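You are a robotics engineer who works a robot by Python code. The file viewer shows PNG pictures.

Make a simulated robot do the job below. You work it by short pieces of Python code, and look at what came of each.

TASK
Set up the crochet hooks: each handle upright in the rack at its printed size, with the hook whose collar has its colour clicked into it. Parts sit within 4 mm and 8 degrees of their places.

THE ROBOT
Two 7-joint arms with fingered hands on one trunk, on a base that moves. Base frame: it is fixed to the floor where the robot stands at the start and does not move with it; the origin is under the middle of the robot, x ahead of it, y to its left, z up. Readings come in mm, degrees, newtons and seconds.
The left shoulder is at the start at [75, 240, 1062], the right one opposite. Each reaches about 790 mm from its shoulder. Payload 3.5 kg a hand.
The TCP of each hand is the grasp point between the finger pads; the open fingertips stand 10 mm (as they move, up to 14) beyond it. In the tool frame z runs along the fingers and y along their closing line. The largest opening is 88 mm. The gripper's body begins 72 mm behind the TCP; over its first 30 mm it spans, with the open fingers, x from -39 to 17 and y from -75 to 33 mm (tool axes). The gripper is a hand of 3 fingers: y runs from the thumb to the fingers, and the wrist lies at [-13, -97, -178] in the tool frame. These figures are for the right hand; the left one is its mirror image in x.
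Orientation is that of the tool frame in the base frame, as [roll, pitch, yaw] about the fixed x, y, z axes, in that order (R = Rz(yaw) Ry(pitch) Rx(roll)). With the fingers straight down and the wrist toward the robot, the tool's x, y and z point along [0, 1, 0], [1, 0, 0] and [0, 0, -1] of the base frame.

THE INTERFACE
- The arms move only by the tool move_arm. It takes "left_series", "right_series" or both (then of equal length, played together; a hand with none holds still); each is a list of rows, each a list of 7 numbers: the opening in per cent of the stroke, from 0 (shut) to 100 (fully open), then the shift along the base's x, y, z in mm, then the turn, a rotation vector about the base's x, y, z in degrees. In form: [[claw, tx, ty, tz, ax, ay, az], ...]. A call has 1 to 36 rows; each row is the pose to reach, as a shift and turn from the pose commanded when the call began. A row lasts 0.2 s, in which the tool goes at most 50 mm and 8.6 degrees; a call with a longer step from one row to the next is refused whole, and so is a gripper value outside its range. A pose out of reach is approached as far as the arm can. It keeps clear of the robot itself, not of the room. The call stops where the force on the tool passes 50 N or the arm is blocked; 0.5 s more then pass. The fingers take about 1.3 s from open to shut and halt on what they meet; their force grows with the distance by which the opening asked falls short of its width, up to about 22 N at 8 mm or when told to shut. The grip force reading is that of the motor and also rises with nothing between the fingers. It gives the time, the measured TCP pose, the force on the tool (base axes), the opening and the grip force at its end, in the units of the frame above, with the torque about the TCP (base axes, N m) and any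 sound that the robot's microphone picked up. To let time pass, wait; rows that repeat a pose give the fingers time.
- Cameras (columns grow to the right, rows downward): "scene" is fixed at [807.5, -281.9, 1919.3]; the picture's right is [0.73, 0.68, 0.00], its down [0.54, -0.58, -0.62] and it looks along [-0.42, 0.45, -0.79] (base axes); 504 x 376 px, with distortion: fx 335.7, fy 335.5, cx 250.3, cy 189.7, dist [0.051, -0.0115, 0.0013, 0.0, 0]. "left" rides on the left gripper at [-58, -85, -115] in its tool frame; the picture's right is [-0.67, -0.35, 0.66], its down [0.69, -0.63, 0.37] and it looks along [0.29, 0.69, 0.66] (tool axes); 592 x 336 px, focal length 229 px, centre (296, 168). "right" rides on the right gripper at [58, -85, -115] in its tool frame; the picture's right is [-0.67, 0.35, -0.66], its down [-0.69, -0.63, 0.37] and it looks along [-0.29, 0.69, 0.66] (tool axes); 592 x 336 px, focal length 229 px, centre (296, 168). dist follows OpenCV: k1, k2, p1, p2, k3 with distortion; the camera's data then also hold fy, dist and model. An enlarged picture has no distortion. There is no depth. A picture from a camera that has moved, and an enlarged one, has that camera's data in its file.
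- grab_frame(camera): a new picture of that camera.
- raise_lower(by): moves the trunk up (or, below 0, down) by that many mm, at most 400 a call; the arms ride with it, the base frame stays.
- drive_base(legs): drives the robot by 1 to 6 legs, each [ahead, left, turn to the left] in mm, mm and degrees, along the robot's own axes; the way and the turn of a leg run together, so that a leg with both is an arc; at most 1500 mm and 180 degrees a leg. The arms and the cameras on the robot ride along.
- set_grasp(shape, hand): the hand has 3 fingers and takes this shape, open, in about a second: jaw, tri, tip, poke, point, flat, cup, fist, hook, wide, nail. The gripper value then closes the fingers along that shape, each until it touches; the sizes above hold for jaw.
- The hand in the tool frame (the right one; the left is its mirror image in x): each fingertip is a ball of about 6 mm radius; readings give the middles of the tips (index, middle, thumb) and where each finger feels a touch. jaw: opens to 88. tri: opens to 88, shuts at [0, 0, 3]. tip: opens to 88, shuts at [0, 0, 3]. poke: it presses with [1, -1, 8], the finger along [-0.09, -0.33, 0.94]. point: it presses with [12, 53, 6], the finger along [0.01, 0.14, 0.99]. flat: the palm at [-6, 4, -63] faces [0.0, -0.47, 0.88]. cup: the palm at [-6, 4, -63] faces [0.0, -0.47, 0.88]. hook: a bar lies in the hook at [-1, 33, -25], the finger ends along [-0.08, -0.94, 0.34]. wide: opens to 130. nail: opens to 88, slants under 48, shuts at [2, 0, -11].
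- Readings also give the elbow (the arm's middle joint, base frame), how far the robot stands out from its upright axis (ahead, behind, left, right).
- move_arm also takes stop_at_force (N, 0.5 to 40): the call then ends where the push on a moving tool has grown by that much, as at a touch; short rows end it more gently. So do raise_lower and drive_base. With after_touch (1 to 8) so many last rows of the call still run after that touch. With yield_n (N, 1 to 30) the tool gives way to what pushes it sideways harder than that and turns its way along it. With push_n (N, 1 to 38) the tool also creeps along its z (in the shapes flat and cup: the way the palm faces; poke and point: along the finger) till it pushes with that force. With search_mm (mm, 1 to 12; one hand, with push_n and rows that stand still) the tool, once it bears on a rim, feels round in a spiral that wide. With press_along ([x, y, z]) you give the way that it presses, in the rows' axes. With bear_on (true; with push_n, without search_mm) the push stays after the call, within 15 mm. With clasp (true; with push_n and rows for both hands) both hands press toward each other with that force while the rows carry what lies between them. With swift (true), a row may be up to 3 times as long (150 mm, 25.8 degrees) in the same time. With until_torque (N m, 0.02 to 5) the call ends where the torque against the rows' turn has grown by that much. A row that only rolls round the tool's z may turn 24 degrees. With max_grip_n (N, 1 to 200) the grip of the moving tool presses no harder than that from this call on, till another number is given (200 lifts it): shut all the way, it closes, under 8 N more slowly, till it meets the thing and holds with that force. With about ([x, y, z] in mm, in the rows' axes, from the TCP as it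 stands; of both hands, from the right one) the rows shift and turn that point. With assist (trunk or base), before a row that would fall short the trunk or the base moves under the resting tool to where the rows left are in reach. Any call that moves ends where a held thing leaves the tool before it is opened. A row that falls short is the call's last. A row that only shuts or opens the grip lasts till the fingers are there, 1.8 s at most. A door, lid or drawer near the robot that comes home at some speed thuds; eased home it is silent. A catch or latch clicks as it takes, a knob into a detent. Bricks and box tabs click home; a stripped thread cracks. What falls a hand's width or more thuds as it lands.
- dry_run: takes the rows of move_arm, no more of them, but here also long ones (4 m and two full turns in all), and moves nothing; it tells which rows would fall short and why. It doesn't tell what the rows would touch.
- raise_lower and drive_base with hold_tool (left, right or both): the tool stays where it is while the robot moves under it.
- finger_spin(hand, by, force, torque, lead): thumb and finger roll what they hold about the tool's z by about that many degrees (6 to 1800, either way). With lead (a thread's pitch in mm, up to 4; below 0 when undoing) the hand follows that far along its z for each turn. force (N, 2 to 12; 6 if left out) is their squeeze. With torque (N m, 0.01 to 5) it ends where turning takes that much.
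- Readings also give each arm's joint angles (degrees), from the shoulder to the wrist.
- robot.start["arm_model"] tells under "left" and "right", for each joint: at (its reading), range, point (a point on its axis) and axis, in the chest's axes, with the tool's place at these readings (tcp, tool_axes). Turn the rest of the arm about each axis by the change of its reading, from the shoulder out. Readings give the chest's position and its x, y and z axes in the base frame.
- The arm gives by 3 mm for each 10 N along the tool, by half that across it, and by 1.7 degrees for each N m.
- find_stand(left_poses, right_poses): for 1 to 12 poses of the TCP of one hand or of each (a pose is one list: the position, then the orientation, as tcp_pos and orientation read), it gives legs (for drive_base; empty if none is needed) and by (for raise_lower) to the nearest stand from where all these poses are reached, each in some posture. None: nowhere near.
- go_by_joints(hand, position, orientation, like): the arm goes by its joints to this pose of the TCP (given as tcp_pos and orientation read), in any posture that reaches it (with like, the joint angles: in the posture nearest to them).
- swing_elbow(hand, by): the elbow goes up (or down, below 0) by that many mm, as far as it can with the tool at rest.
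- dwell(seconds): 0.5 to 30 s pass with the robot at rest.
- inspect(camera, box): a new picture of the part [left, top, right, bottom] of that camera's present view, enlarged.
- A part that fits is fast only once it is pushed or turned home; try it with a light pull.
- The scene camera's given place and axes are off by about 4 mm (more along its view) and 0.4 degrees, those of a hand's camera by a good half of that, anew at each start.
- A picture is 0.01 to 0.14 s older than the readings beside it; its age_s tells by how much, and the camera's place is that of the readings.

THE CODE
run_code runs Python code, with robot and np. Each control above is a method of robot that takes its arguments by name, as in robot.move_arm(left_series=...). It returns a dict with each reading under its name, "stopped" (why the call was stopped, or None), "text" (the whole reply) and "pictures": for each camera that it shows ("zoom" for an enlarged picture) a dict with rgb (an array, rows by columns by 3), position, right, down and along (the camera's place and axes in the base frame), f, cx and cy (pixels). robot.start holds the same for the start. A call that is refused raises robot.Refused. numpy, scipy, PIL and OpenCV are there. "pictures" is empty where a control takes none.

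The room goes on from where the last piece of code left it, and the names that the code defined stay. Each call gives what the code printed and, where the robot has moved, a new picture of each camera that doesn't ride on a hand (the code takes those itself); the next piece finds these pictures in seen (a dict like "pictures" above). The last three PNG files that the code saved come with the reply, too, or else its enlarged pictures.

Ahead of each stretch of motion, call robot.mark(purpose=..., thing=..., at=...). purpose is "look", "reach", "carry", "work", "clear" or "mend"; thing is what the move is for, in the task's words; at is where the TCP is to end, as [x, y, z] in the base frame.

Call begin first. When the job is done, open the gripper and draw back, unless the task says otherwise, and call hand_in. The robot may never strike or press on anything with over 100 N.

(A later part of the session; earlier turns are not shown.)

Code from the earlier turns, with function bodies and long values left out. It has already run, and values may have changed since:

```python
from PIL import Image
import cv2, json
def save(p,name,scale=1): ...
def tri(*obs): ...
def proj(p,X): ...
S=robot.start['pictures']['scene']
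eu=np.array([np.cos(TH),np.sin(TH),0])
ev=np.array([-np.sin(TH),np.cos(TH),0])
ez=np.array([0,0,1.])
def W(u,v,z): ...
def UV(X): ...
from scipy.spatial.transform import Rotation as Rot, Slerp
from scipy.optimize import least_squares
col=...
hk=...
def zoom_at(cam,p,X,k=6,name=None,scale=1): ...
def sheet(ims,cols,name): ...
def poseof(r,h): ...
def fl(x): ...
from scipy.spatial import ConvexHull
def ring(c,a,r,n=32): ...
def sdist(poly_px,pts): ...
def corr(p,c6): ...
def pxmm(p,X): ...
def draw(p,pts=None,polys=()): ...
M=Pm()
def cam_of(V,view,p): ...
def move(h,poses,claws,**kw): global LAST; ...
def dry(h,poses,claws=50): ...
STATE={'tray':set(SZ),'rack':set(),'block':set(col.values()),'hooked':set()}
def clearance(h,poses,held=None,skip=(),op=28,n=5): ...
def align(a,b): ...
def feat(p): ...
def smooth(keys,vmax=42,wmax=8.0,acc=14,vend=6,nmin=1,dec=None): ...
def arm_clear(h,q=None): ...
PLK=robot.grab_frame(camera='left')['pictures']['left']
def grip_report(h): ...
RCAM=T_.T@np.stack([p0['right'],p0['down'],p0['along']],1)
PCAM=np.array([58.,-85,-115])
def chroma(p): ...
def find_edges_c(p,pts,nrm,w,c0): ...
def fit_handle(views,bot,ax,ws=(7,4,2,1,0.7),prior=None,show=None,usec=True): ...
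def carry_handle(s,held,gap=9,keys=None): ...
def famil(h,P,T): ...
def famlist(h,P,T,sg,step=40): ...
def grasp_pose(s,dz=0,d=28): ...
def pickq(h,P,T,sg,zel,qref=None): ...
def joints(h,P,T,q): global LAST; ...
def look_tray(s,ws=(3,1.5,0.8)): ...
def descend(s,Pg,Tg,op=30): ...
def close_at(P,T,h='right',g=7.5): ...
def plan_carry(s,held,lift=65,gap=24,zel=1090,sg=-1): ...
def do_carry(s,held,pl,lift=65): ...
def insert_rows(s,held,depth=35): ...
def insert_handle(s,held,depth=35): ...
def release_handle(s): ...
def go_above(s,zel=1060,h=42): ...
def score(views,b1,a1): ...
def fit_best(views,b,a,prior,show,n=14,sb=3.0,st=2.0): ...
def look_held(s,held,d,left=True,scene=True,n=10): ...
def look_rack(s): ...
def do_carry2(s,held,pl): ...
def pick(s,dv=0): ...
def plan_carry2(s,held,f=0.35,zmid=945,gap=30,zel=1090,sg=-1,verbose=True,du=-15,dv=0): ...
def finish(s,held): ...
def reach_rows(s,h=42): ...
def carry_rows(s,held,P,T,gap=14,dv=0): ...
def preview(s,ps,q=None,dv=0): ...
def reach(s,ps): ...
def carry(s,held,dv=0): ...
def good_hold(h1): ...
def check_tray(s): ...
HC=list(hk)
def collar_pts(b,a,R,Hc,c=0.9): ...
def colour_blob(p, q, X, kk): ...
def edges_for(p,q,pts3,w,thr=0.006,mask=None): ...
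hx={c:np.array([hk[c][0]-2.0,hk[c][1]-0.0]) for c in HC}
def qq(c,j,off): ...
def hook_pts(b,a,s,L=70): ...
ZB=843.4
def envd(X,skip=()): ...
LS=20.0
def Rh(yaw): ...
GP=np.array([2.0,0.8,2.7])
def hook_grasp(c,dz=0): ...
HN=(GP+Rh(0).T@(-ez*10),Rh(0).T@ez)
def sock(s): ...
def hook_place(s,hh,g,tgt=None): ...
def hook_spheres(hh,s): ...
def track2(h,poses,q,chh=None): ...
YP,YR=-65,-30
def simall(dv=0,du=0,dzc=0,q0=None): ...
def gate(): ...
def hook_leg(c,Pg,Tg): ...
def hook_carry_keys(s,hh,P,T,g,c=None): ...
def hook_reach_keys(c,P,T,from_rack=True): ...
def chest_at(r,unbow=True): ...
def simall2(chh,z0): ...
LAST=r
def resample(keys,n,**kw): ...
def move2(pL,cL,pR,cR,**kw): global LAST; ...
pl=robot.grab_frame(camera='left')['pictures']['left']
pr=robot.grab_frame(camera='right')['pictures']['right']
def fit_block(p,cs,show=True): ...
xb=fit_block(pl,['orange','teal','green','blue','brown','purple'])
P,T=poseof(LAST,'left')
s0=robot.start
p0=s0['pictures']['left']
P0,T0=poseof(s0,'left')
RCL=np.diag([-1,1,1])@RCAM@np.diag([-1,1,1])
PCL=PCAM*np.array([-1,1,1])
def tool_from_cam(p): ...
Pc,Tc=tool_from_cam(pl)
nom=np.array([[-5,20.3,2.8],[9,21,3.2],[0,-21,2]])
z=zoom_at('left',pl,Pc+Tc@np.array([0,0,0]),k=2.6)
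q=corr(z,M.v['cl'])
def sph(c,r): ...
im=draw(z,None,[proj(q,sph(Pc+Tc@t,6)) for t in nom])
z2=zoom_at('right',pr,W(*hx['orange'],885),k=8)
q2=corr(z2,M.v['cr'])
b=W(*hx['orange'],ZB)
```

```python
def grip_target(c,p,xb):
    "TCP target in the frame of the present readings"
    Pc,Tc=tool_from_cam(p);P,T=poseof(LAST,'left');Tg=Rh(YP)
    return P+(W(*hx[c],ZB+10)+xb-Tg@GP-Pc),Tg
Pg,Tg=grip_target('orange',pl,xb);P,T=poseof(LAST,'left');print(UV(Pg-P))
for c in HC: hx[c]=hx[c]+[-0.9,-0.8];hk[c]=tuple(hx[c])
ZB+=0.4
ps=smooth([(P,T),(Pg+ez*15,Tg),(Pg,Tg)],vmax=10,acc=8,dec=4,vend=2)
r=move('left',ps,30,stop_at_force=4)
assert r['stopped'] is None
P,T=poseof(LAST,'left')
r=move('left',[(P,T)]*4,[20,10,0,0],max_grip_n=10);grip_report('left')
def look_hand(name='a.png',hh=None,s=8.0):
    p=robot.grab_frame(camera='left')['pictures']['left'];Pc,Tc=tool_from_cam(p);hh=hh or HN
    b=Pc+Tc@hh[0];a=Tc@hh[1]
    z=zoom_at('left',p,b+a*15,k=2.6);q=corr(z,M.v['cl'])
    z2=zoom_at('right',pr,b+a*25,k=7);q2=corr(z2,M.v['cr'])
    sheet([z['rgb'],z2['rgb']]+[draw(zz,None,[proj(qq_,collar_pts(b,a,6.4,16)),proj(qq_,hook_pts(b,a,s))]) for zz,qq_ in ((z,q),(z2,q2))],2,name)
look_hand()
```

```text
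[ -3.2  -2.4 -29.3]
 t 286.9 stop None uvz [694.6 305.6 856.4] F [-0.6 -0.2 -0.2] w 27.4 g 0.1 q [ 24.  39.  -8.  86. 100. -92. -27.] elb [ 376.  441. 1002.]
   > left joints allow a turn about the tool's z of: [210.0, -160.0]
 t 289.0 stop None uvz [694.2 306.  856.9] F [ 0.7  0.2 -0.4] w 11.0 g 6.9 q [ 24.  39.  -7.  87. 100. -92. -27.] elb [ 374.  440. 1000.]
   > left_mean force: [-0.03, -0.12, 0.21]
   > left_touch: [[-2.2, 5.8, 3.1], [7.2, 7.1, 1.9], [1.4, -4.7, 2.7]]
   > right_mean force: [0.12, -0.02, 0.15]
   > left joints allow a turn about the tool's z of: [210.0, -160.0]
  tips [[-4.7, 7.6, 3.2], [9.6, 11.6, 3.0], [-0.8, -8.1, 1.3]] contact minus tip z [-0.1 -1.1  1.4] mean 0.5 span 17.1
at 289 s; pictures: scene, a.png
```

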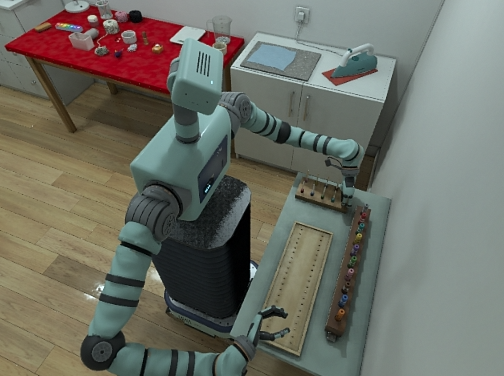

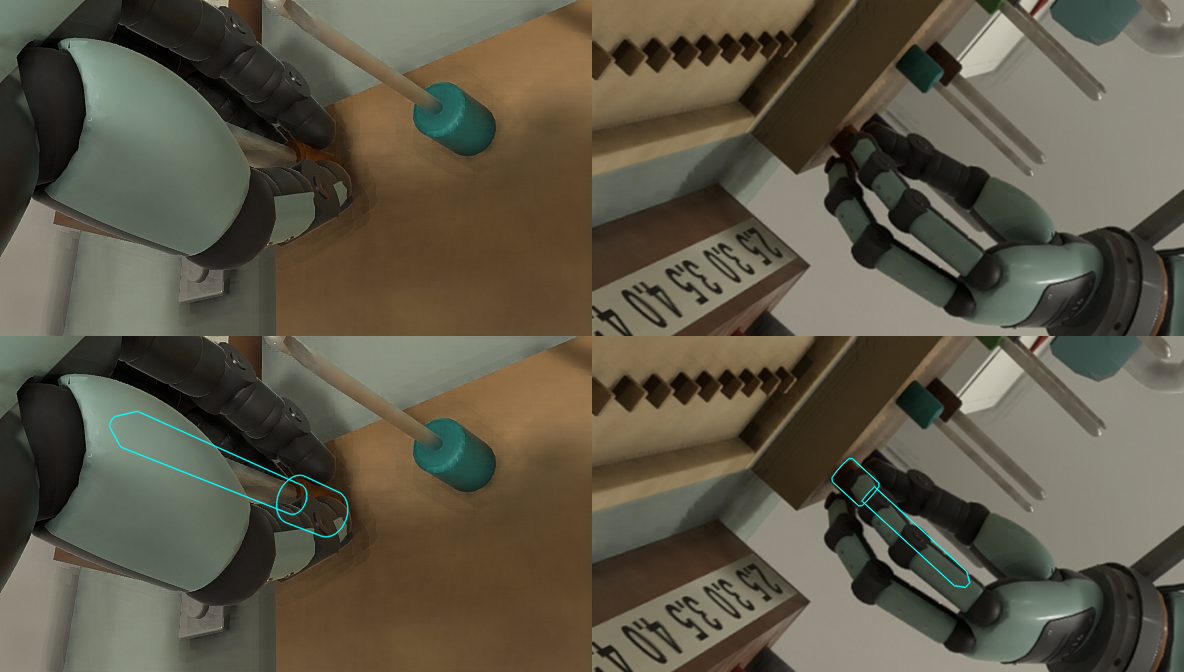

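```python
def hh_from_contacts():
    t=LAST.get('left_touch');hh=(HN[0].copy(),HN[1])
    t=np.array(t,float)[:,:2];c=least_squares(lambda c:np.r_[np.linalg.norm(t-c,axis=1)-6.5,(c-GP[:2])*0.4],GP[:2]).x
    hh[0][:2]+=c-GP[:2];return hh
def hook_carry(s,hh,g):
    c=col[s];P,T=poseof(LAST,'left');STATE['block'].discard(c)
    pc=smooth(hook_carry_keys(s,hh,P,T,g),acc=9,dec=8);o=track2('left',pc+[hook_place(s,hh,x) for x in (15,0)],LAST['left_joint angles'])
    cl=clearance('left',pc[3:],hook_spheres(hh,s),skip=(f'rack{s}',),n=2,op=14);ac=min(arm_clear('left',x[0])[0] for x in o[::2]);d=dry('left',pc+[hook_place(s,hh,0)],0)
    print(len(pc),o[-1],cl,ac)
    assert cl[0][2]>=9 and ac[0]>=20 and d.startswith('every row is in reach'),d
    robot.mark(purpose='carry',thing=f'{c} hook',at=fl(hook_place(s,hh,0)[0]))
    r=move('left',pc,0);return grip_report('left')
hh=hh_from_contacts();print(hh)
hook_carry(8.0,hh,30)
def look_stem(s,hh,name='a.png'):
    p=robot.grab_frame(camera='left')['pictures']['left'];Pc,Tc=tool_from_cam(p);b=Pc+Tc@hh[0];a=Tc@hh[1]
    X=(b+sock(s))/2
    z=zoom_at('left',p,X,k=5);q=corr(z,M.v['cl']);z2=zoom_at('right',pr,X,k=6);q2=corr(z2,M.v['cr'])
    sheet([z['rgb'],z2['rgb']]+[draw(zz,None,[proj(qq_,collar_pts(b,a,6.4,16)),proj(qq_,np.vstack([ring(b,a,2.6),ring(b-a*LS,a,2.6)])),proj(qq_,ring(sock(s),ez,7.9))]) for zz,qq_ in ((z,q),(z2,q2))],2,name)
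look_stem(8.0,hh)
```

```text
(array([ 2.9,  1.3, 12.7]), array([ 0.,  0., -1.]))
17 (array([ 71.,  -7., -42.,  49.,  45., -73.,  50.]), array([ 512.,  143., 1098.]), np.float64(0.0)) [('held', 'rack7.0', 16, 10), ('held', 'rack6.0', 20, 9)] (68, 'pink')
 t 293.4 stop None uvz [ 771.2 -149.4  971.7] F [-0.2  0.9 -0.5] w 6.8 g 9.9 q [ 76.  -2. -50.  54.  54. -76.  56.] elb [ 530.  159. 1124.]
   > left_touch: [[-1.1, 3.5, 2.6], [9.2, 6.1, 2.7], [1.9, -3.3, 2.4]]
   > left joints allow a turn about the tool's z of: [50.0, -40.0]
  tips [[-4.3, 5.1, 1.5], [10.2, 9.5, 3.3], [-1.4, -6.9, 1.0]] contact minus tip z [ 1.1 -0.6  1.4] mean 1.0 span 13.5
at 293 s; pictures: scene, a.png
```

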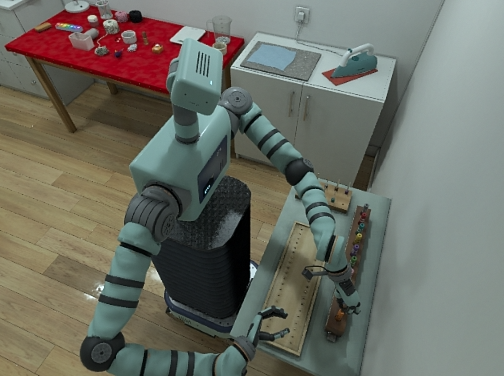

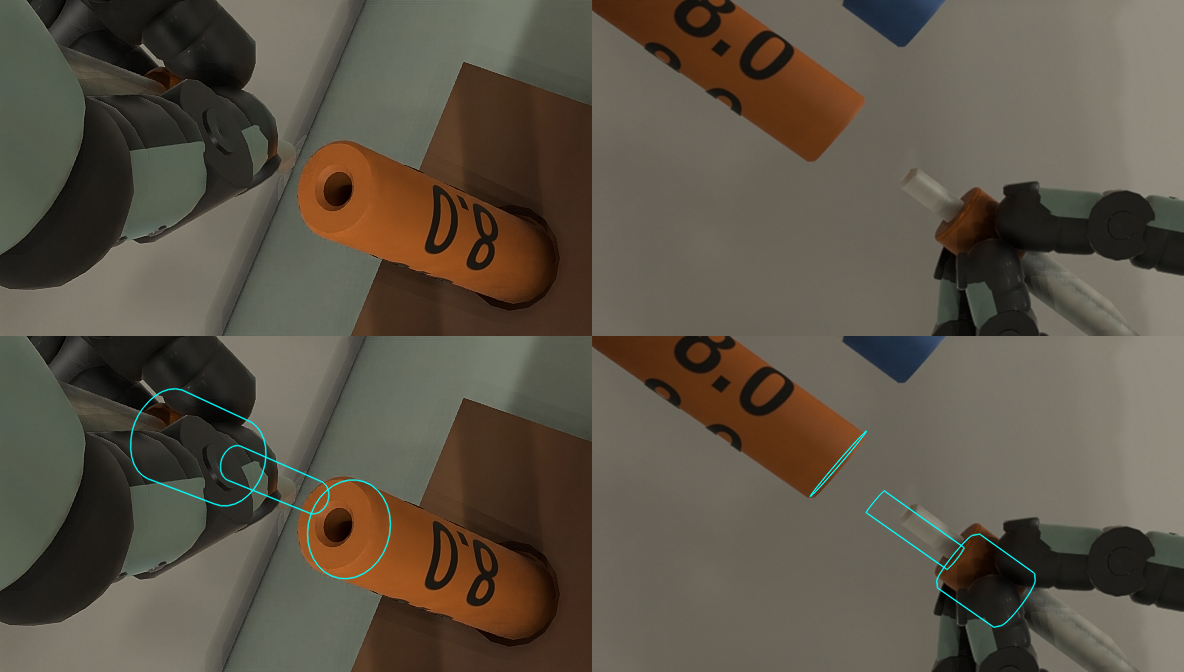

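```python
pL_=robot.grab_frame(camera='left')['pictures']['left'];Pc,Tc=tool_from_cam(pL_)
X=sock(8.0)+ez*32
zl=zoom_at('left',pL_,X,k=6);zr=zoom_at('right',pr,sock(8.0)+ez*42,k=4);zs=zoom_at('scene',S,X,k=14)
def gam(im,g=0.6): return (255*(im/255.)**g).astype(np.uint8)
Image.fromarray(gam(zl['rgb'])).resize((1184,672),Image.LANCZOS).save('a.png')
Image.fromarray(gam(zr['rgb'])).resize((1184,672),Image.LANCZOS).save('b.png')
Image.fromarray(gam(zs['rgb'])).resize((1008,752),Image.LANCZOS).save('c.png')
```

```text
at 293 s; pictures: a.png, b.png, c.png
```

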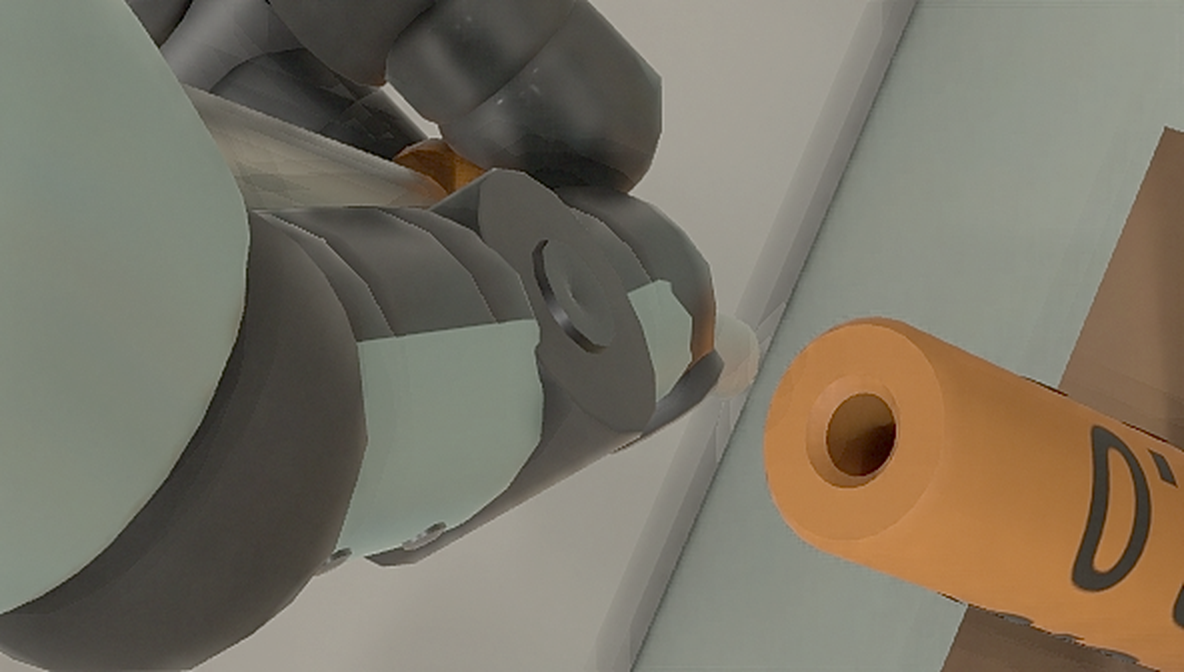

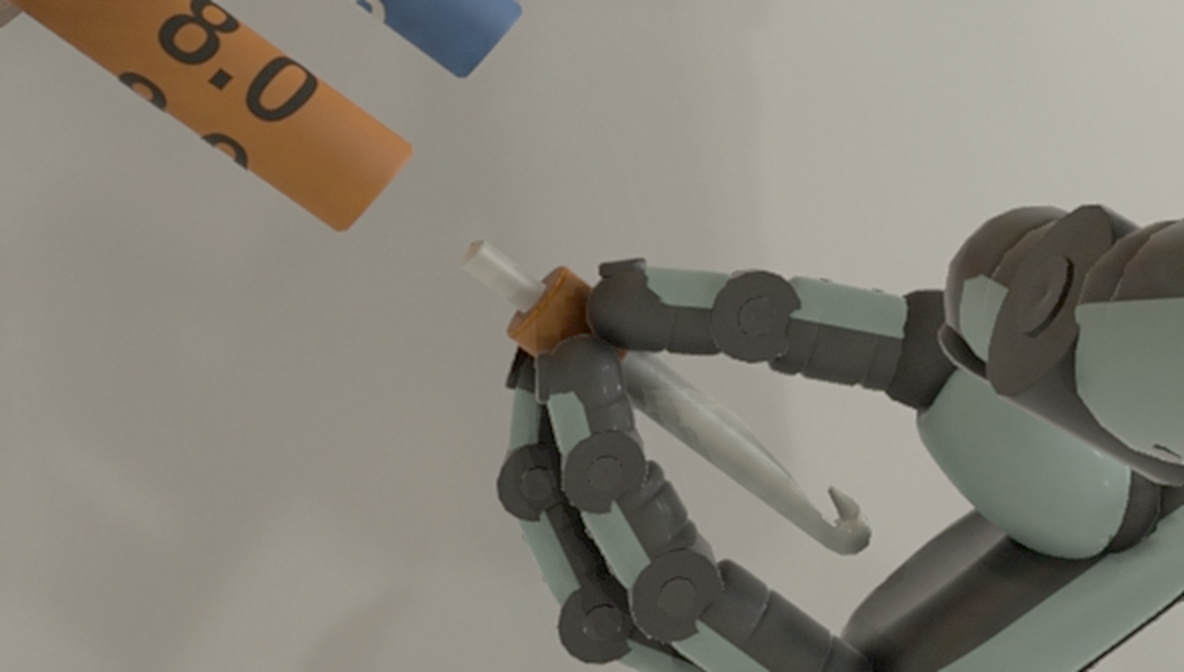

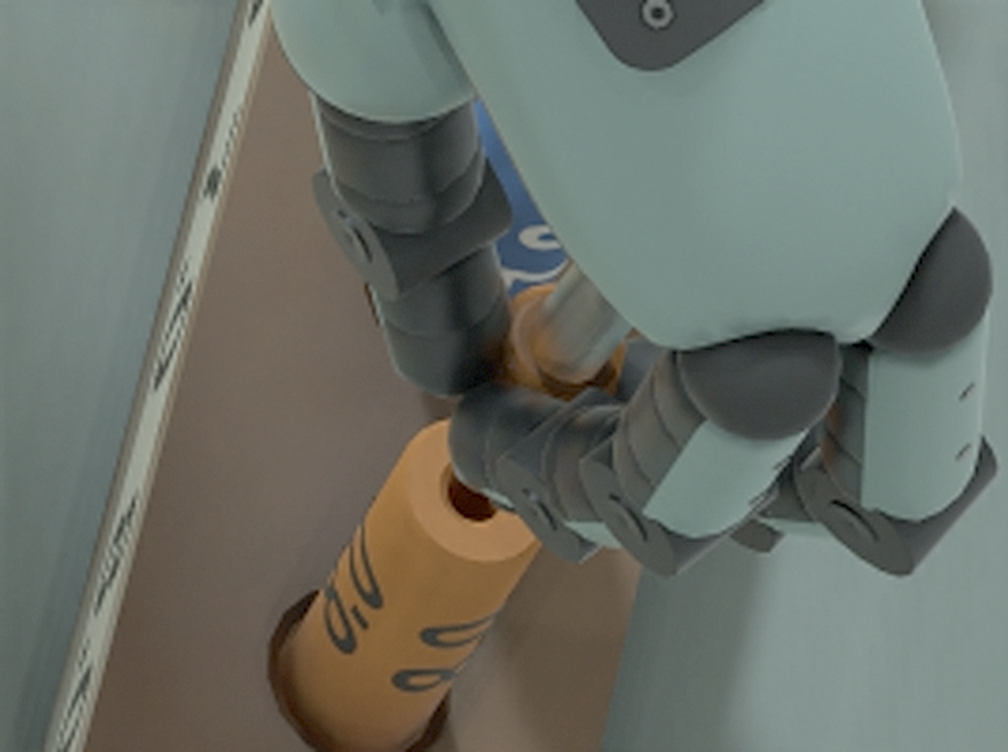

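```python
LS=12.0;RS=2.55
def stem_pts(b,a): return np.vstack([ring(b,a,RS),ring(b-a*(LS-0.6),a,RS),ring(b-a*LS,a,RS-0.6)])
def shaft_pts(b,a,s,t1=48): return np.vstack([ring(b+a*16,a,s/2),ring(b+a*t1,a,s/2)])
def top_pts(s): 
    t=sock(s);return np.vstack([ring(t,ez,7.2),ring(t-ez*0.7,ez,7.9),ring(t-ez*45,ez,7.9)])
def along_t(q,b,a,e,lo=-60,hi=80):
    tt=np.arange(lo,hi,0.5);ap=proj(q,b+tt[:,None]*a);return tt[np.linalg.norm(e[:,None]-ap[None],axis=2).argmin(1)] if len(e) else np.zeros(0)
def shift(q,x): q=dict(q);q['position']=q['position']+q['right']*x[0]+q['down']*x[1];return q
def lock_view(z,q,s,ws=(2.5,1.3,0.7),ringw=True):
    "shift the camera so that the handle's top sits on its picture"
    best=None
    for x0 in ((0,0),(2,0),(-2,0),(0,2),(0,-2)):
        x=np.array(x0,float)
        for w in ws:
            e,kk=edges_for(z,shift(q,x),top_pts(s),w,0.008);t=along_t(shift(q,x),sock(s),ez,e);e=e[t>-22]
            f=lambda x:np.r_[sdist(proj(shift(q,x),top_pts(s)),e)/kk,x*0.05]
            x=least_squares(f,x,loss='cauchy',f_scale=max(0.12,w/6),x_scale=1.0).x
        sc=np.exp(-(f(x)/0.25)**2).sum()
        if best is None or sc>best[0]: best=(sc,x,e)
    return shift(q,best[1]),best[1],best[2]
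def hook_parts(b,a,s): return {'stem':stem_pts(b,a),'collar':collar_pts(b,a,6.4,16.1),'shaft':shaft_pts(b,a,s)}
def fit_hook(views,b,a,s,ws=(1.6,1.0,0.6),prior=None):
    b=b.copy();a=a.copy()
    for w in ws:
        E=[]
        for z,q,use in views:
            ps=hook_parts(b,a,s);ee=[]
            for k,(lo,hi) in use.items():
                e,kk=edges_for(z,q,ps[k],w,0.004 if k=='stem' else 0.006);t=along_t(q,b,a,e);e=e[(t>=lo)&(t<=hi)]
                if k=='stem' and len(e): e=e[sdist(proj(q,ps['collar']),e)>0.4*kk] if SGN>0 else e[sdist(proj(q,ps['collar']),e)<-0.4*kk]
                ee.append((k,e,kk))
            E.append(ee)
        def un(x): aa=a+(x[3]*eu+x[4]*ev)/30;return b+x[:3],aa/np.linalg.norm(aa)
        def f(x):
            bb,aa=un(x);ps=hook_parts(bb,aa,s);r=[x*0.03]
            for (z,q,_),ee in zip(views,E):
                for k,e,kk in ee:
                    if len(e): r.append(sdist(proj(q,ps[k]),e)/kk*(1.5 if k=='stem' else 1))
            if prior is not None: r.append((bb+aa*10-prior[0])*0.25);r.append((aa-prior[1])*5)
            return np.concatenate(r)
        sol=least_squares(f,np.zeros(5),loss='cauchy',f_scale=max(0.15,w/5),x_scale=1.0);r=f(sol.x);b,a=un(sol.x)
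    return np.exp(-(r/0.25)**2).sum(),b,a,E
SGN=np.sign(sdist(np.array([[0,0],[1,0],[1,1],[0,1.]]),np.array([[5,5.]]))[0]);print(SGN)
s=8.0
ql,xl,el_=lock_view(zl,corr(zl,M.v['cl']),s);qr,xr,er=lock_view(zr,corr(zr,M.v['cr']),s);qs_=cam_of(M.v,'s',zs);print(xl,xr)
tipX=tri([(ql,722/2,355/2),(qr,475/2,254/2)]) if False else None
```

```text
1.0
[2.  0.7] [-0.2 -0.8]
at 293 s; pictures: none, as the robot has not moved
```

```python
tipX,res=tri((ql,722/2,355/2),(qr,475/2,254/2));print(UV(tipX-sock(s)),res)
views=[(zl,ql,{'stem':(-14,-6),'shaft':(19,45)}),(zr,qr,{'stem':(-14,0),'collar':(-2,5),'shaft':(20,46)}),(zs,qs_,{'shaft':(19,34)})]
def show_hook(views,b,a,s,E,name='fit.png'):
    ims=[]
    for (z,q,_),ee in zip(views,E):
        pts=np.vstack([e for k,e,kk in ee if len(e)]+[np.zeros((0,2))]);zz=dict(z);zz['rgb']=gam(z['rgb'],0.75)
        ims.append(draw(zz,pts,[proj(q,p) for p in hook_parts(b,a,s).values()]+[proj(q,top_pts(s)),proj(q,ring(sock(s),ez,3.8))]))
    sheet(ims,2,name)
sc,b,a,E=fit_hook(views,tipX+ez*LS,ez.copy(),s);show_hook(views,b,a,s,E)
print(round(sc),'tip-socket',UV(b-a*LS-sock(s)),'lean',UV(a)[:2]*57.3,'in tool',Tc.T@(b+a*10-Pc))
```

```text
[-1.6 -1.4 17.3] [0.1, 0.1]
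103 tip-socket [-0.3  0.2 17.5] lean [ 1.  -0.1] in tool [5.2 0.2 3.6]
at 293 s; pictures: fit.png
```

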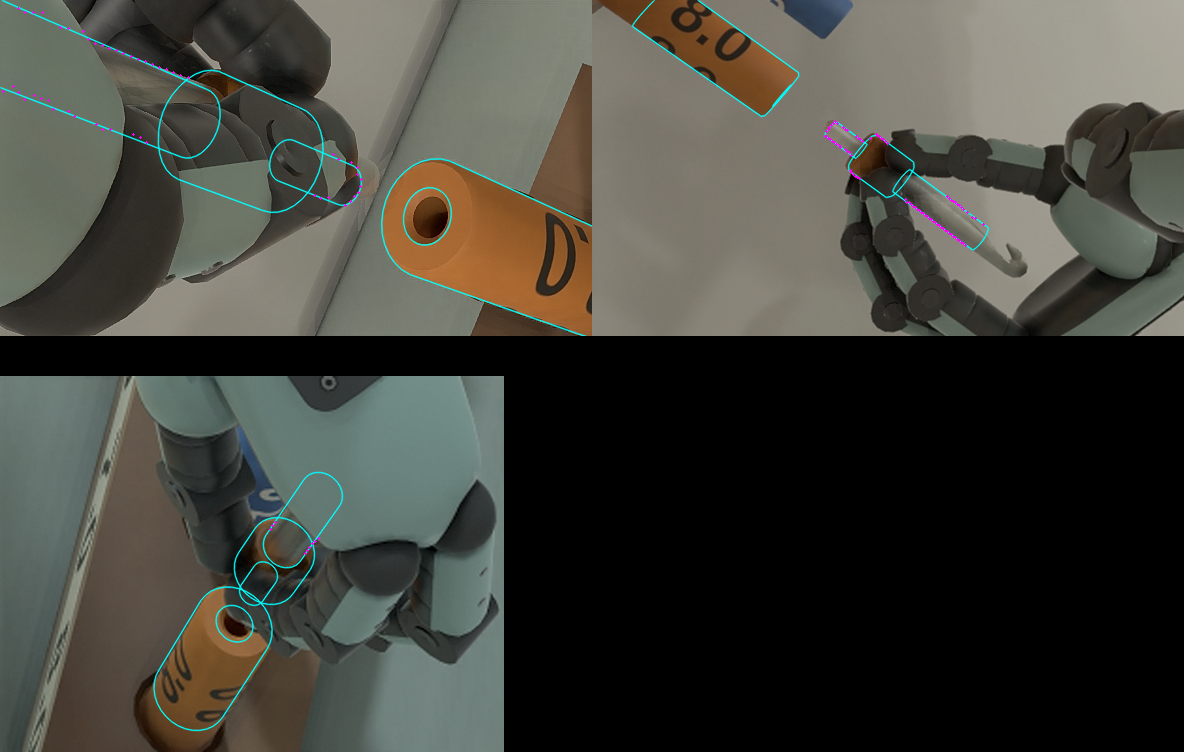

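```python
def lock_pt(q,X,uv):
    d=(proj(q,X)[0]-np.array(uv))/pxmm(q,X);x=np.zeros(2)
    return shift(q,least_squares(lambda x:proj(shift(q,x),X)[0]-np.array(uv),x).x)
ql2=lock_pt(ql,sock(s),(854.5/2-0.25,431/2-0.25))
tipX,res=tri((ql2,730/2,360/2),(qr,475/2,254/2));print(UV(tipX-sock(s)),res)
a=ez+eu*np.radians(1.0);a/=np.linalg.norm(a);b=tipX+a*LS
def big(z,q,polys,k=2):
    im=cv2.resize(gam(z['rgb'],0.7),None,fx=k,fy=k,interpolation=cv2.INTER_CUBIC)
    for p in polys:
        po=(proj(q,p)+0.5)*k-0.5;h=ConvexHull(po);cv2.polylines(im,[(po[h.vertices]*16).round().astype(np.int32)],True,(0,255,255),1,cv2.LINE_AA,4)
    return im
pol=list(hook_parts(b,a,s).values())+[top_pts(s),ring(sock(s),ez,3.8)]
Image.fromarray(big(zl,ql2,pol)).save('a.png');Image.fromarray(big(zr,qr,pol)).save('b.png');Image.fromarray(big(zs,qs_,pol)).save('c.png')
print('in tool',Tc.T@(b+a*10-Pc))
```

```text
[-2.  -1.4 17.1] [0.1, 0.1]
in tool [ 3.  -0.5  4. ]
at 293 s; pictures: a.png, b.png, c.png
```

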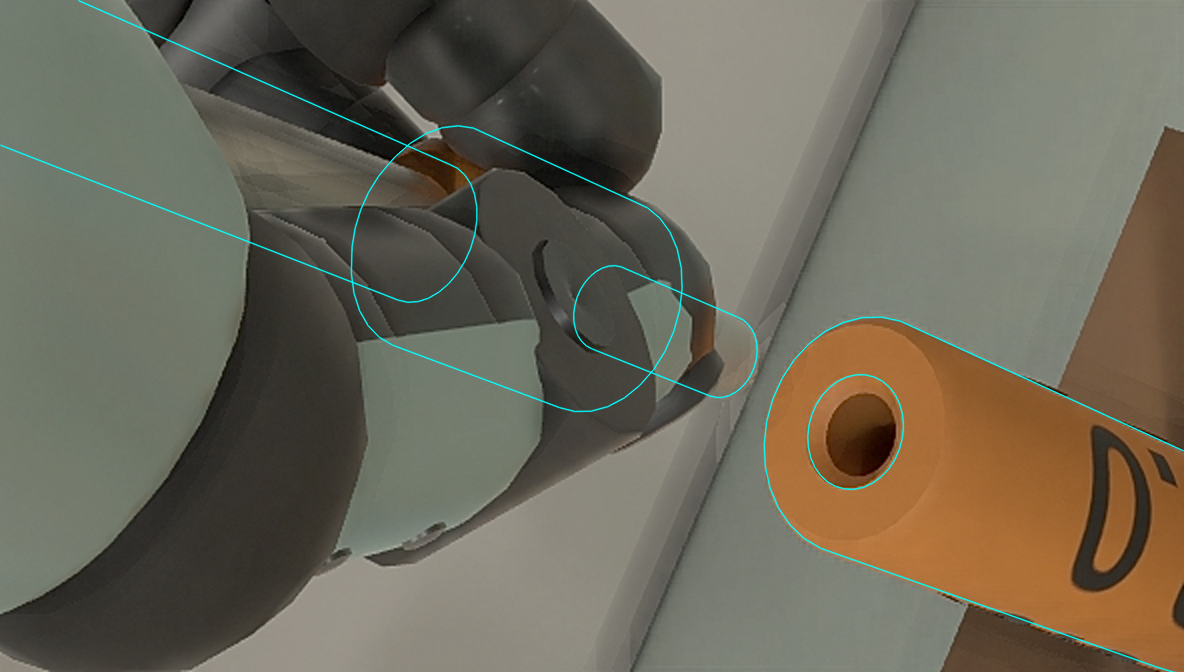

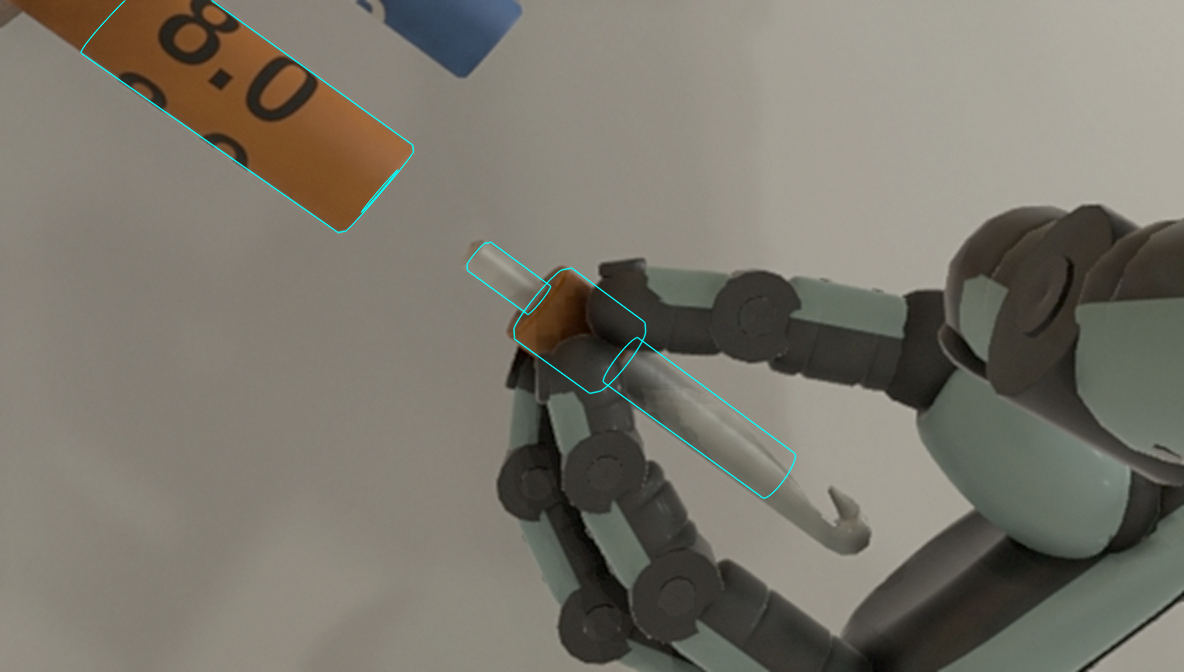

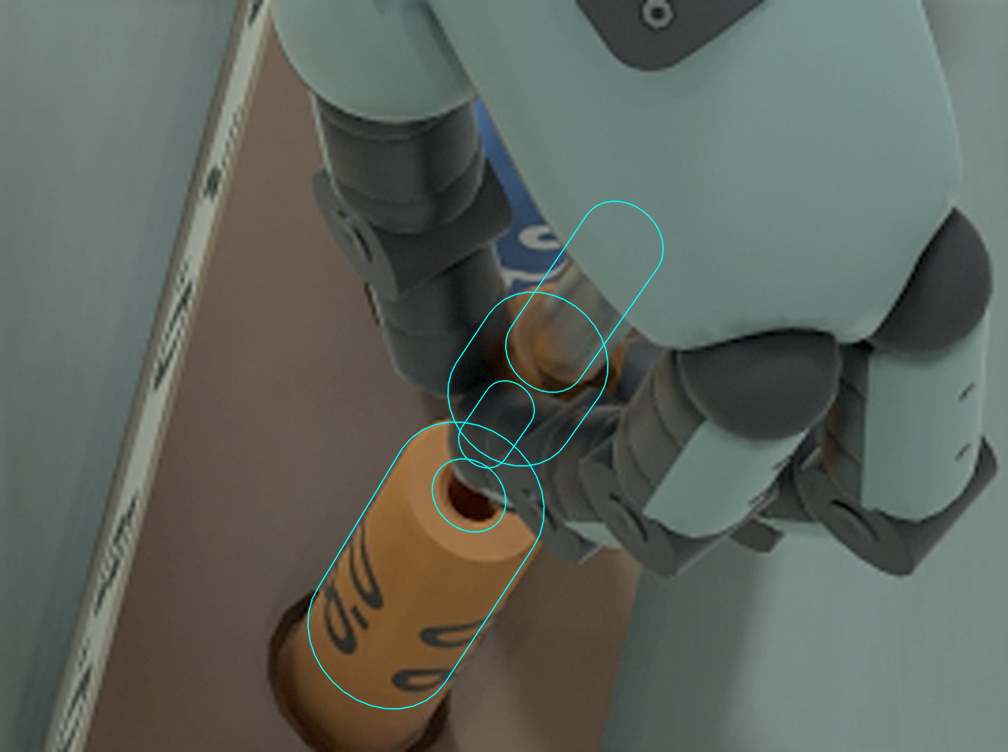

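```python
def fit_hook2(views,pts,b,a,s,ws=(2.0,1.2,0.6)):
    "views: (z,q,{part:(lo,hi,side)}), pts: [(q,t along axis,uv,weight)]"
    b=b.copy();a=a.copy()
    for w in ws:
        E=[]
        for z,q,use in views:
            ps=hook_parts(b,a,s);ee=[];p0,p1=proj(q,np.array([b,b+a*30]));n=np.array([-(p1-p0)[1],(p1-p0)[0]]);n*=np.sign(n[1])
            for k,(lo,hi,side) in use.items():
                e,kk=edges_for(z,q,ps[k],w,0.004 if k=='stem' else 0.006);t=along_t(q,b,a,e);e=e[(t>=lo)&(t<=hi)]
                if side and len(e): e=e[((e-p0)@n)*side>0]
                if k=='stem' and len(e): e=e[sdist(proj(q,ps['collar']),e)>0.4*kk]
                ee.append((k,e,kk))
            E.append(ee)
        def un(x): aa=a+(x[3]*eu+x[4]*ev)/30;return b+x[:3],aa/np.linalg.norm(aa)
        def f(x):
            bb,aa=un(x);ps=hook_parts(bb,aa,s);r=[x*0.03]
            for (z,q,_),ee in zip(views,E):
                for k,e,kk in ee:
                    if len(e): r.append(sdist(proj(q,ps[k]),e)/kk*(1.5 if k=='stem' else 1))
            for q,t,uv,wt in pts: r+= [(proj(q,bb+aa*t)[0]-np.array(uv))/pxmm(q,bb)*0.5]*wt
            return np.concatenate(r)
        sol=least_squares(f,np.zeros(5),loss='cauchy',f_scale=max(0.15,w/5),x_scale=1.0);r=f(sol.x);b,a=un(sol.x)
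    return np.exp(-(r/0.25)**2).sum(),b,a,E
qs2,xs,_=lock_view(zs,qs_,s);print(xs)
views=[(zl,ql2,{'shaft':(21,38,-1)}),(zr,qr,{'stem':(-14,0,0),'collar':(-2,5,0),'shaft':(20,40,0)}),(zs,qs2,{'shaft':(19,34,0)})]
a0=ez+(eu+ev)*np.radians(3);a0/=np.linalg.norm(a0)
sc,b,a,E=fit_hook2(views,[(ql2,-LS,(730/2,360/2),30)],tipX+a0*LS,a0,s);show_hook(views,b,a,s,E)
print(round(sc),'tip-socket',UV(b-a*LS-sock(s)),'lean',UV(a)[:2]*57.3,'in tool',Tc.T@(b+a*10-Pc))
```

```text
[-0.7  0.4]
147 tip-socket [-1.6 -1.3 16.5] lean [2.8 2. ] in tool [ 4.3 -0.1  4.7]
at 293 s; pictures: fit.png
```

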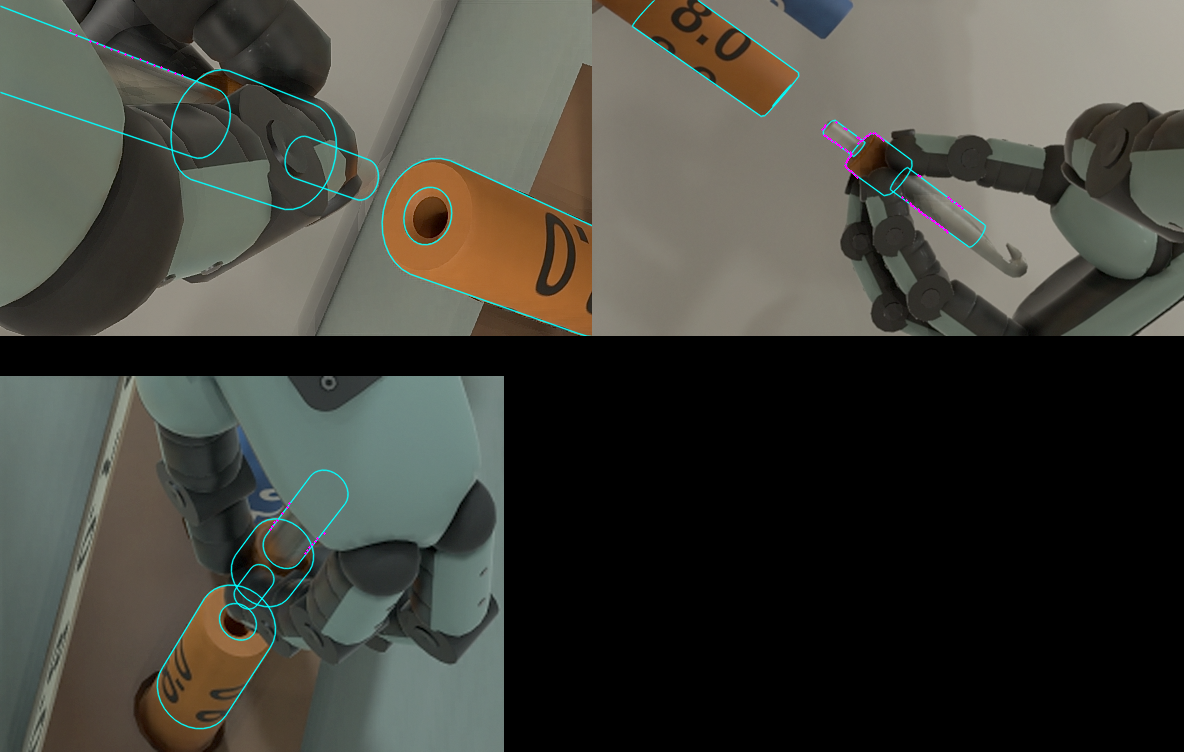

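```python
def stem_rows(s,b,a,gaps,first=3):
    "poses that bring the measured stem (collar bottom b, axis a) upright over the socket; gaps are of the stem's tip"
    P,T=poseof(LAST,'left');R=align(a,ez);tip=b-a*LS;T1=R@T;off=R@(P-tip)
    ps=[(sock(s)+ez*g+off,T1) for g in gaps];sl=Slerp([0,1],Rot.from_matrix([T,T1]))
    pre=[(P+(ps[0][0]-P)*f,sl(f).as_matrix()) for f in np.arange(1,first)/first]
    return pre+ps
ps=stem_rows(8.0,b,a,[4,2,0,-2,-4.5,-7,-9,-11,-12.5])
P0,T0=poseof(LAST,'left');tip0=T0.T@(b-a*LS-P0)
r=move('left',ps,0,stop_at_force=5);grip_report('left')
P,T=poseof(LAST,'left');print('tip',UV(P+T@tip0-sock(8.0)))
print(r['text'][:200],[ (k,r[k]) for k in r if 'sound' in k or 'micro' in k or 'heard' in k])
def look_seat(s,name='a.png',k=5):
    X=sock(s)+ez*10;p=robot.grab_frame(camera='left')['pictures']['left']
    z=zoom_at('left',p,X,k=5);z2=zoom_at('right',pr,X,k=k)
    sheet([gam(z['rgb'],0.75),gam(z2['rgb'],0.75)],2,name);return z,z2
look_seat(8.0);
```

```text
t 296.1 stop None uvz [ 772.  -149.5  941.5] F [ 0.3 -0.6  2.2] w 7.5 g 10.2 q [ 78.  -1. -62.  52.  54. -68.  60.] elb [ 531.  158. 1128.]
   > left_touch: [[-0.2, 4.5, 2.0], [7.9, 8.1, 2.6], [2.1, -4.2, 2.3]]
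   > left joints allow a turn about the tool's z of: [50.0, -30.0]
   > heard: snap
  tips [[-4.8, 5.8, 2.2], [8.9, 11.2, 2.7], [0.4, -8.4, 2.7]] contact minus tip z [-0.2 -0.1 -0.4] mean -0.3 span 16.1
tip [  0.7  -0.6 -13.5]
t: 296.1
left_tcp_pos: [775.0, 133.0, 941.5]
left_orientation: [175.8, -2.8, 80.7]
left_force: [0.5, -0.5, 2.2]
left_wrist_torque: [0.0, 0.01, -0.03]
left_grip_width: 7.5
left_grasp_force: 10.2
left_s [('heard', 'snap')]
at 296 s; pictures: scene, a.png
```

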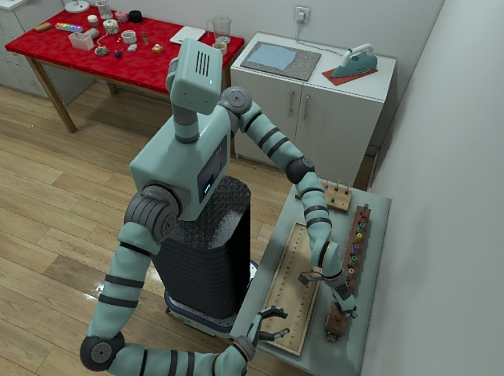

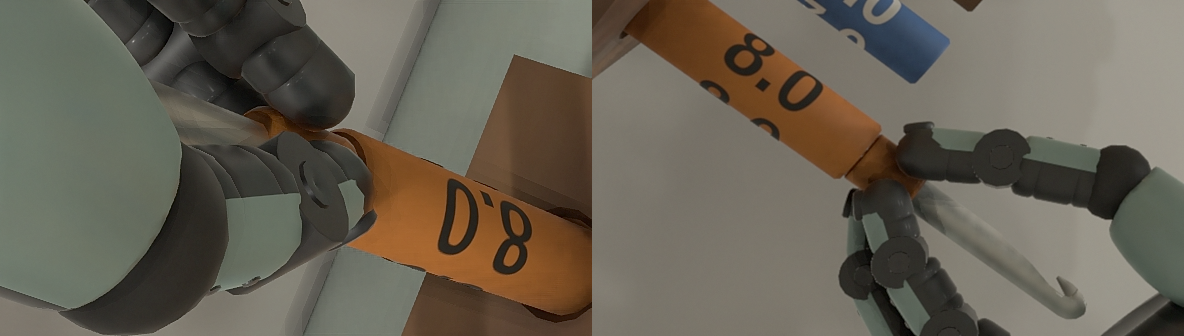

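```python
z2=zoom_at('right',pr,sock(8.0)+ez*2,k=12);q2=shift(corr(z2,M.v['cr']),xr)
Image.fromarray(big(z2,q2,[])).save('a.png');print(pxmm(q2,sock(8.0))*2)
print(LAST['text'][-600:])
```

```text
19.441949001639994
orque: [-0.01, 0.0, 0.02]
right_grip_width: 25.0
right_grasp_force: 0.0
right_shape: jaw
right_fingertips: [[4.8, 19.1, 3.0], [-10.5, 17.3, 3.9], [-0.4, -18.8, 1.7]]
right_joint angles: [5.7, 72.7, -28.4, 102.0, -23.5, 54.4, -36.9]
right_elbow: [433.5, -366.4, 1111.9]
left joints allow a turn about the tool's z of: [50.0, -30.0]
trunk travel left (down, up): [-289.0, 165.0]
robot x, y, heading: [190.2, 94.0, 20.4]
stands out: [607.0, 248.0, 310.0, 594.0]
chest position: [183.1, 92.6, 1214.3]
chest axes: [[0.9348, 0.3471, -0.0749], [-0.3479, 0.9375, 0.002], [0.0709, 0.0242, 0.9972]]
heard: snap
at 296 s; pictures: a.png
```

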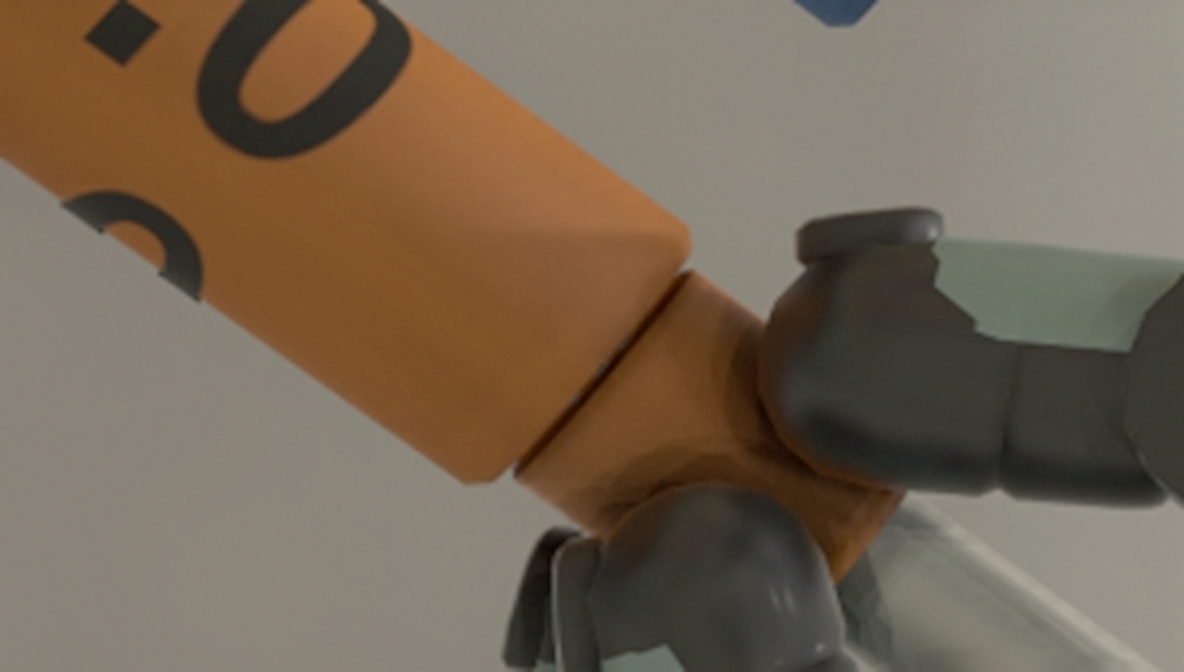

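```python
P,T=poseof(LAST,'left');Pseat=P.copy()
robot.mark(purpose='work',thing='orange hook',at=fl(P))
r=move('left',[(P+ez*2,T),(P+ez*4,T)],0,stop_at_force=4)
z3=zoom_at('right',pr,sock(8.0)+ez*2,k=12)
sheet([gam(z2['rgb']),gam(z3['rgb'])],2,'a.png')
```

```text
t 297.0 stop None uvz [ 771.5 -148.7  946.3] F [-0.6  0.4 -0.8] w 5.8 g 7.3 q [ 78.  -1. -61.  53.  55. -69.  61.] elb [ 530.  162. 1130.]
   > left_touch: [[0.6, 3.9, 3.7], [8.3, 8.3, 2.8], [1.4, -4.8, 2.3]]
   > left joints allow a turn about the tool's z of: [50.0, -30.0]
at 297 s; pictures: scene, a.png
```

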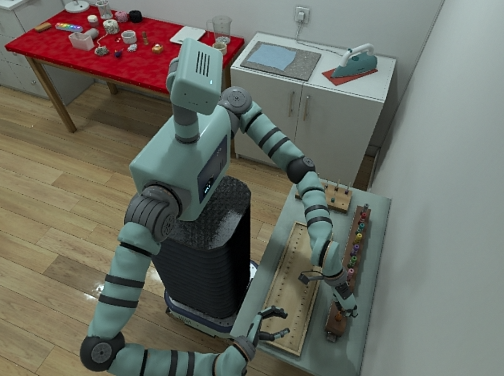

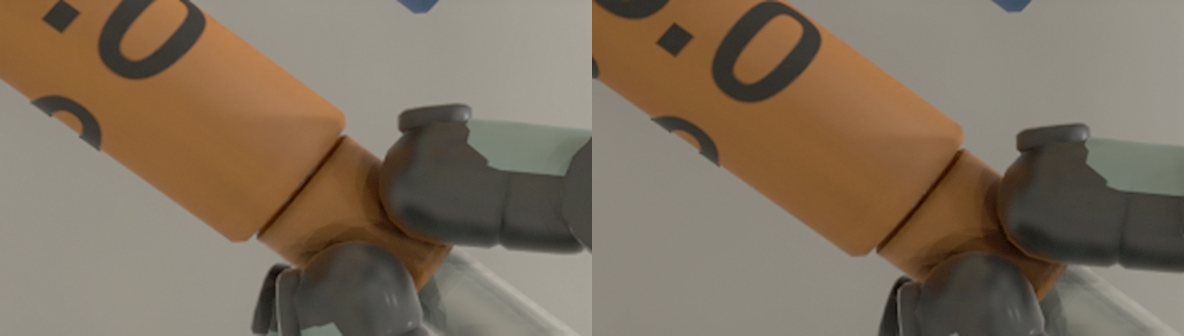

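```python
GP=np.array([0.0,0.8,2.7]);HN=(np.array([1.0,0.8,2.7])+Rh(0).T@(-ez*10),Rh(0).T@ez)
def release_and_reach(s,c,pre=()):
    P,T=pre[-1] if pre else poseof(LAST,'left')
    keys=hook_reach_keys(c,P,T,True);keys[-1]=hook_grasp(c,30);keys.pop(-2)
    ps=smooth(keys,dec=8,vend=5);o=track2('left',ps,LAST['left_joint angles'])
    STATE['hooked'].add(s)
    cl=clearance('left',ps,skip=(c,f'rack{s}'),n=3,op=27);ac=min(arm_clear('left',x[0])[0] for x in o[::2]);print(len(ps),o[-1],cl,ac)
    assert cl[0][2]>=5 and ac[0]>=20
    rows=list(pre)+[(P,T)]*2;claws=[0]*len(pre)+[18,31]
    d=dry('left',rows+ps,31);assert d.startswith('every row is in reach'),d
    robot.mark(purpose='clear',thing=f'{col[s]} hook',at=fl(keys[2][0]))
    if pre: move('left',rows[:-2],0)
    P,T=poseof(LAST,'left')
    robot.mark(purpose='reach',thing=f'{c} hook',at=fl(hook_grasp(c)[0]))
    return move('left',[(P,T)]*2+ps,[18,31]+[31]*len(ps))
P,T=poseof(LAST,'left')
r=move('left',[(P-ez*2,T),(P-ez*3.5,T),(P-ez*4.3,T)],0,stop_at_force=4)
z3=zoom_at('right',pr,sock(8.0)+ez*2,k=12)
sheet([gam(z2['rgb']),gam(z3['rgb'])],2,'a.png')
```

```text
t 297.9 stop None uvz [ 771.9 -149.4  942.8] F [ 0.6 -0.2  0.8] w 6.9 g 7.4 q [ 78.  -1. -61.  53.  54. -69.  61.] elb [ 529.  163. 1129.]
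   > left_touch: [[-1.5, 4.3, 3.8], [7.8, 8.2, 3.2], [2.4, -2.8, 2.0]]
   > left joints allow a turn about the tool's z of: [50.0, -30.0]
at 298 s; pictures: scene, a.png
```

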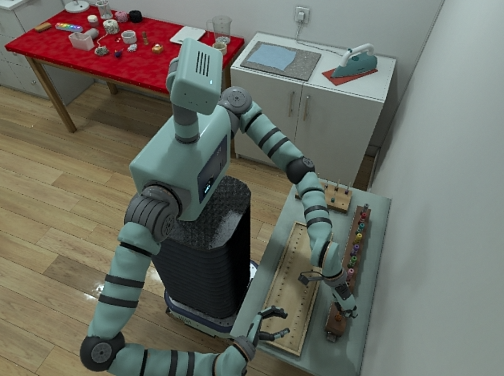

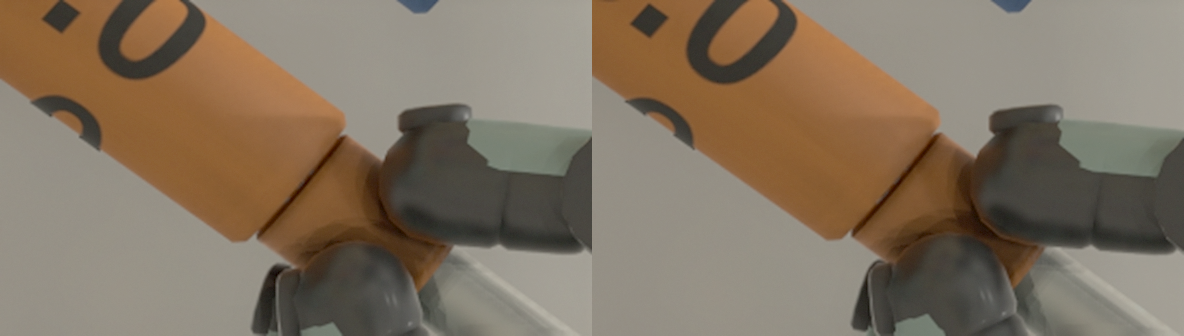

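```python
def release_hook(s):
    P,T=poseof(LAST,'left');X=T[:,0].copy();X[2]=0;X/=np.linalg.norm(X)
    Pe=P+ez*30+X*26;ps=[(P,T)]+smooth([(P,T),(P+ez*14+X*2,T),(Pe,T)],vend=16)
    robot.mark(purpose='clear',thing=f'{col[s]} hook',at=fl(Pe))
    r=move('left',ps,31);STATE['hooked'].add(s);return r
def reach_hook(c):
    P,T=poseof(LAST,'left');Pg,Tg=hook_grasp(c);G,TG=gate();keys=[(P,T)]
    if (G-P)@ev>70: keys.append((G,TG))
    keys+=hook_leg(c,Pg,Tg)[:0:-1]
    ps=smooth(keys,dec=8,vend=5);o=track2('left',ps,LAST['left_joint angles'])
    cl=clearance('left',ps[1:],skip=(c,),n=3,op=27);ac=min(arm_clear('left',x[0])[0] for x in o[::2]);d=dry('left',ps,31);print(len(ps),o[-1],cl,ac)
    assert cl[0][2]>=8 and ac[0]>=20 and d.startswith('every row is in reach'),d
    robot.mark(purpose='reach',thing=f'{c} hook',at=fl(Pg))
    return move('left',ps,31)
def measure_block(c):
    p=robot.grab_frame(camera='left')['pictures']['left']
    cs=sorted(STATE['block'],key=lambda k:np.linalg.norm(hx[k]-hx[c]))[:4]
    xb=fit_block(p,cs);Pg,Tg=grip_target(c,p,xb);print('  move',UV(Pg-poseof(LAST,'left')[0]));return Pg,Tg
release_hook(8.0)
reach_hook('blue')
Pg,Tg=measure_block('blue')
z=zoom_at('right',pr,sock(7.0)+ez*10,k=2.5);save(z,'a.png')
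```

```text
t 300.4 stop None uvz [ 784.1 -126.3  971.6] F [-0.3  0.7 -0.2] w 27.9 g 0.1 q [ 78.   4. -59.  57.  58. -72.  59.] elb [ 540.  180. 1136.]
   > left joints allow a turn about the tool's z of: [50.0, -40.0]
17 (array([ 15.,  80., -35., 116., 108., -47., -30.]), array([ 308.,  550., 1151.]), np.float64(0.0)) [('middle', 'green', 18, 15), ('thumb', 'yellow', 19, 15), ('thumb', 'pink', 24, 15)] (106, 'pink')
 t 304.7 stop None uvz [571.1 304.5 885.1] F [ 0.9 -0.8 -0.1] w 27.9 g 0.0 q [ 16.  81. -36. 118. 107. -45. -29.] elb [ 309.  554. 1156.]
   > left joints allow a turn about the tool's z of: [230.0, -150.0]
  hooks appear shifted by [-0.5  0.6  0.3] score 203 ['blue', 'red', 'green', 'yellow']
  move [ -1.4  -0.6 -28.4]
at 305 s; pictures: scene, fit.png, a.png
```

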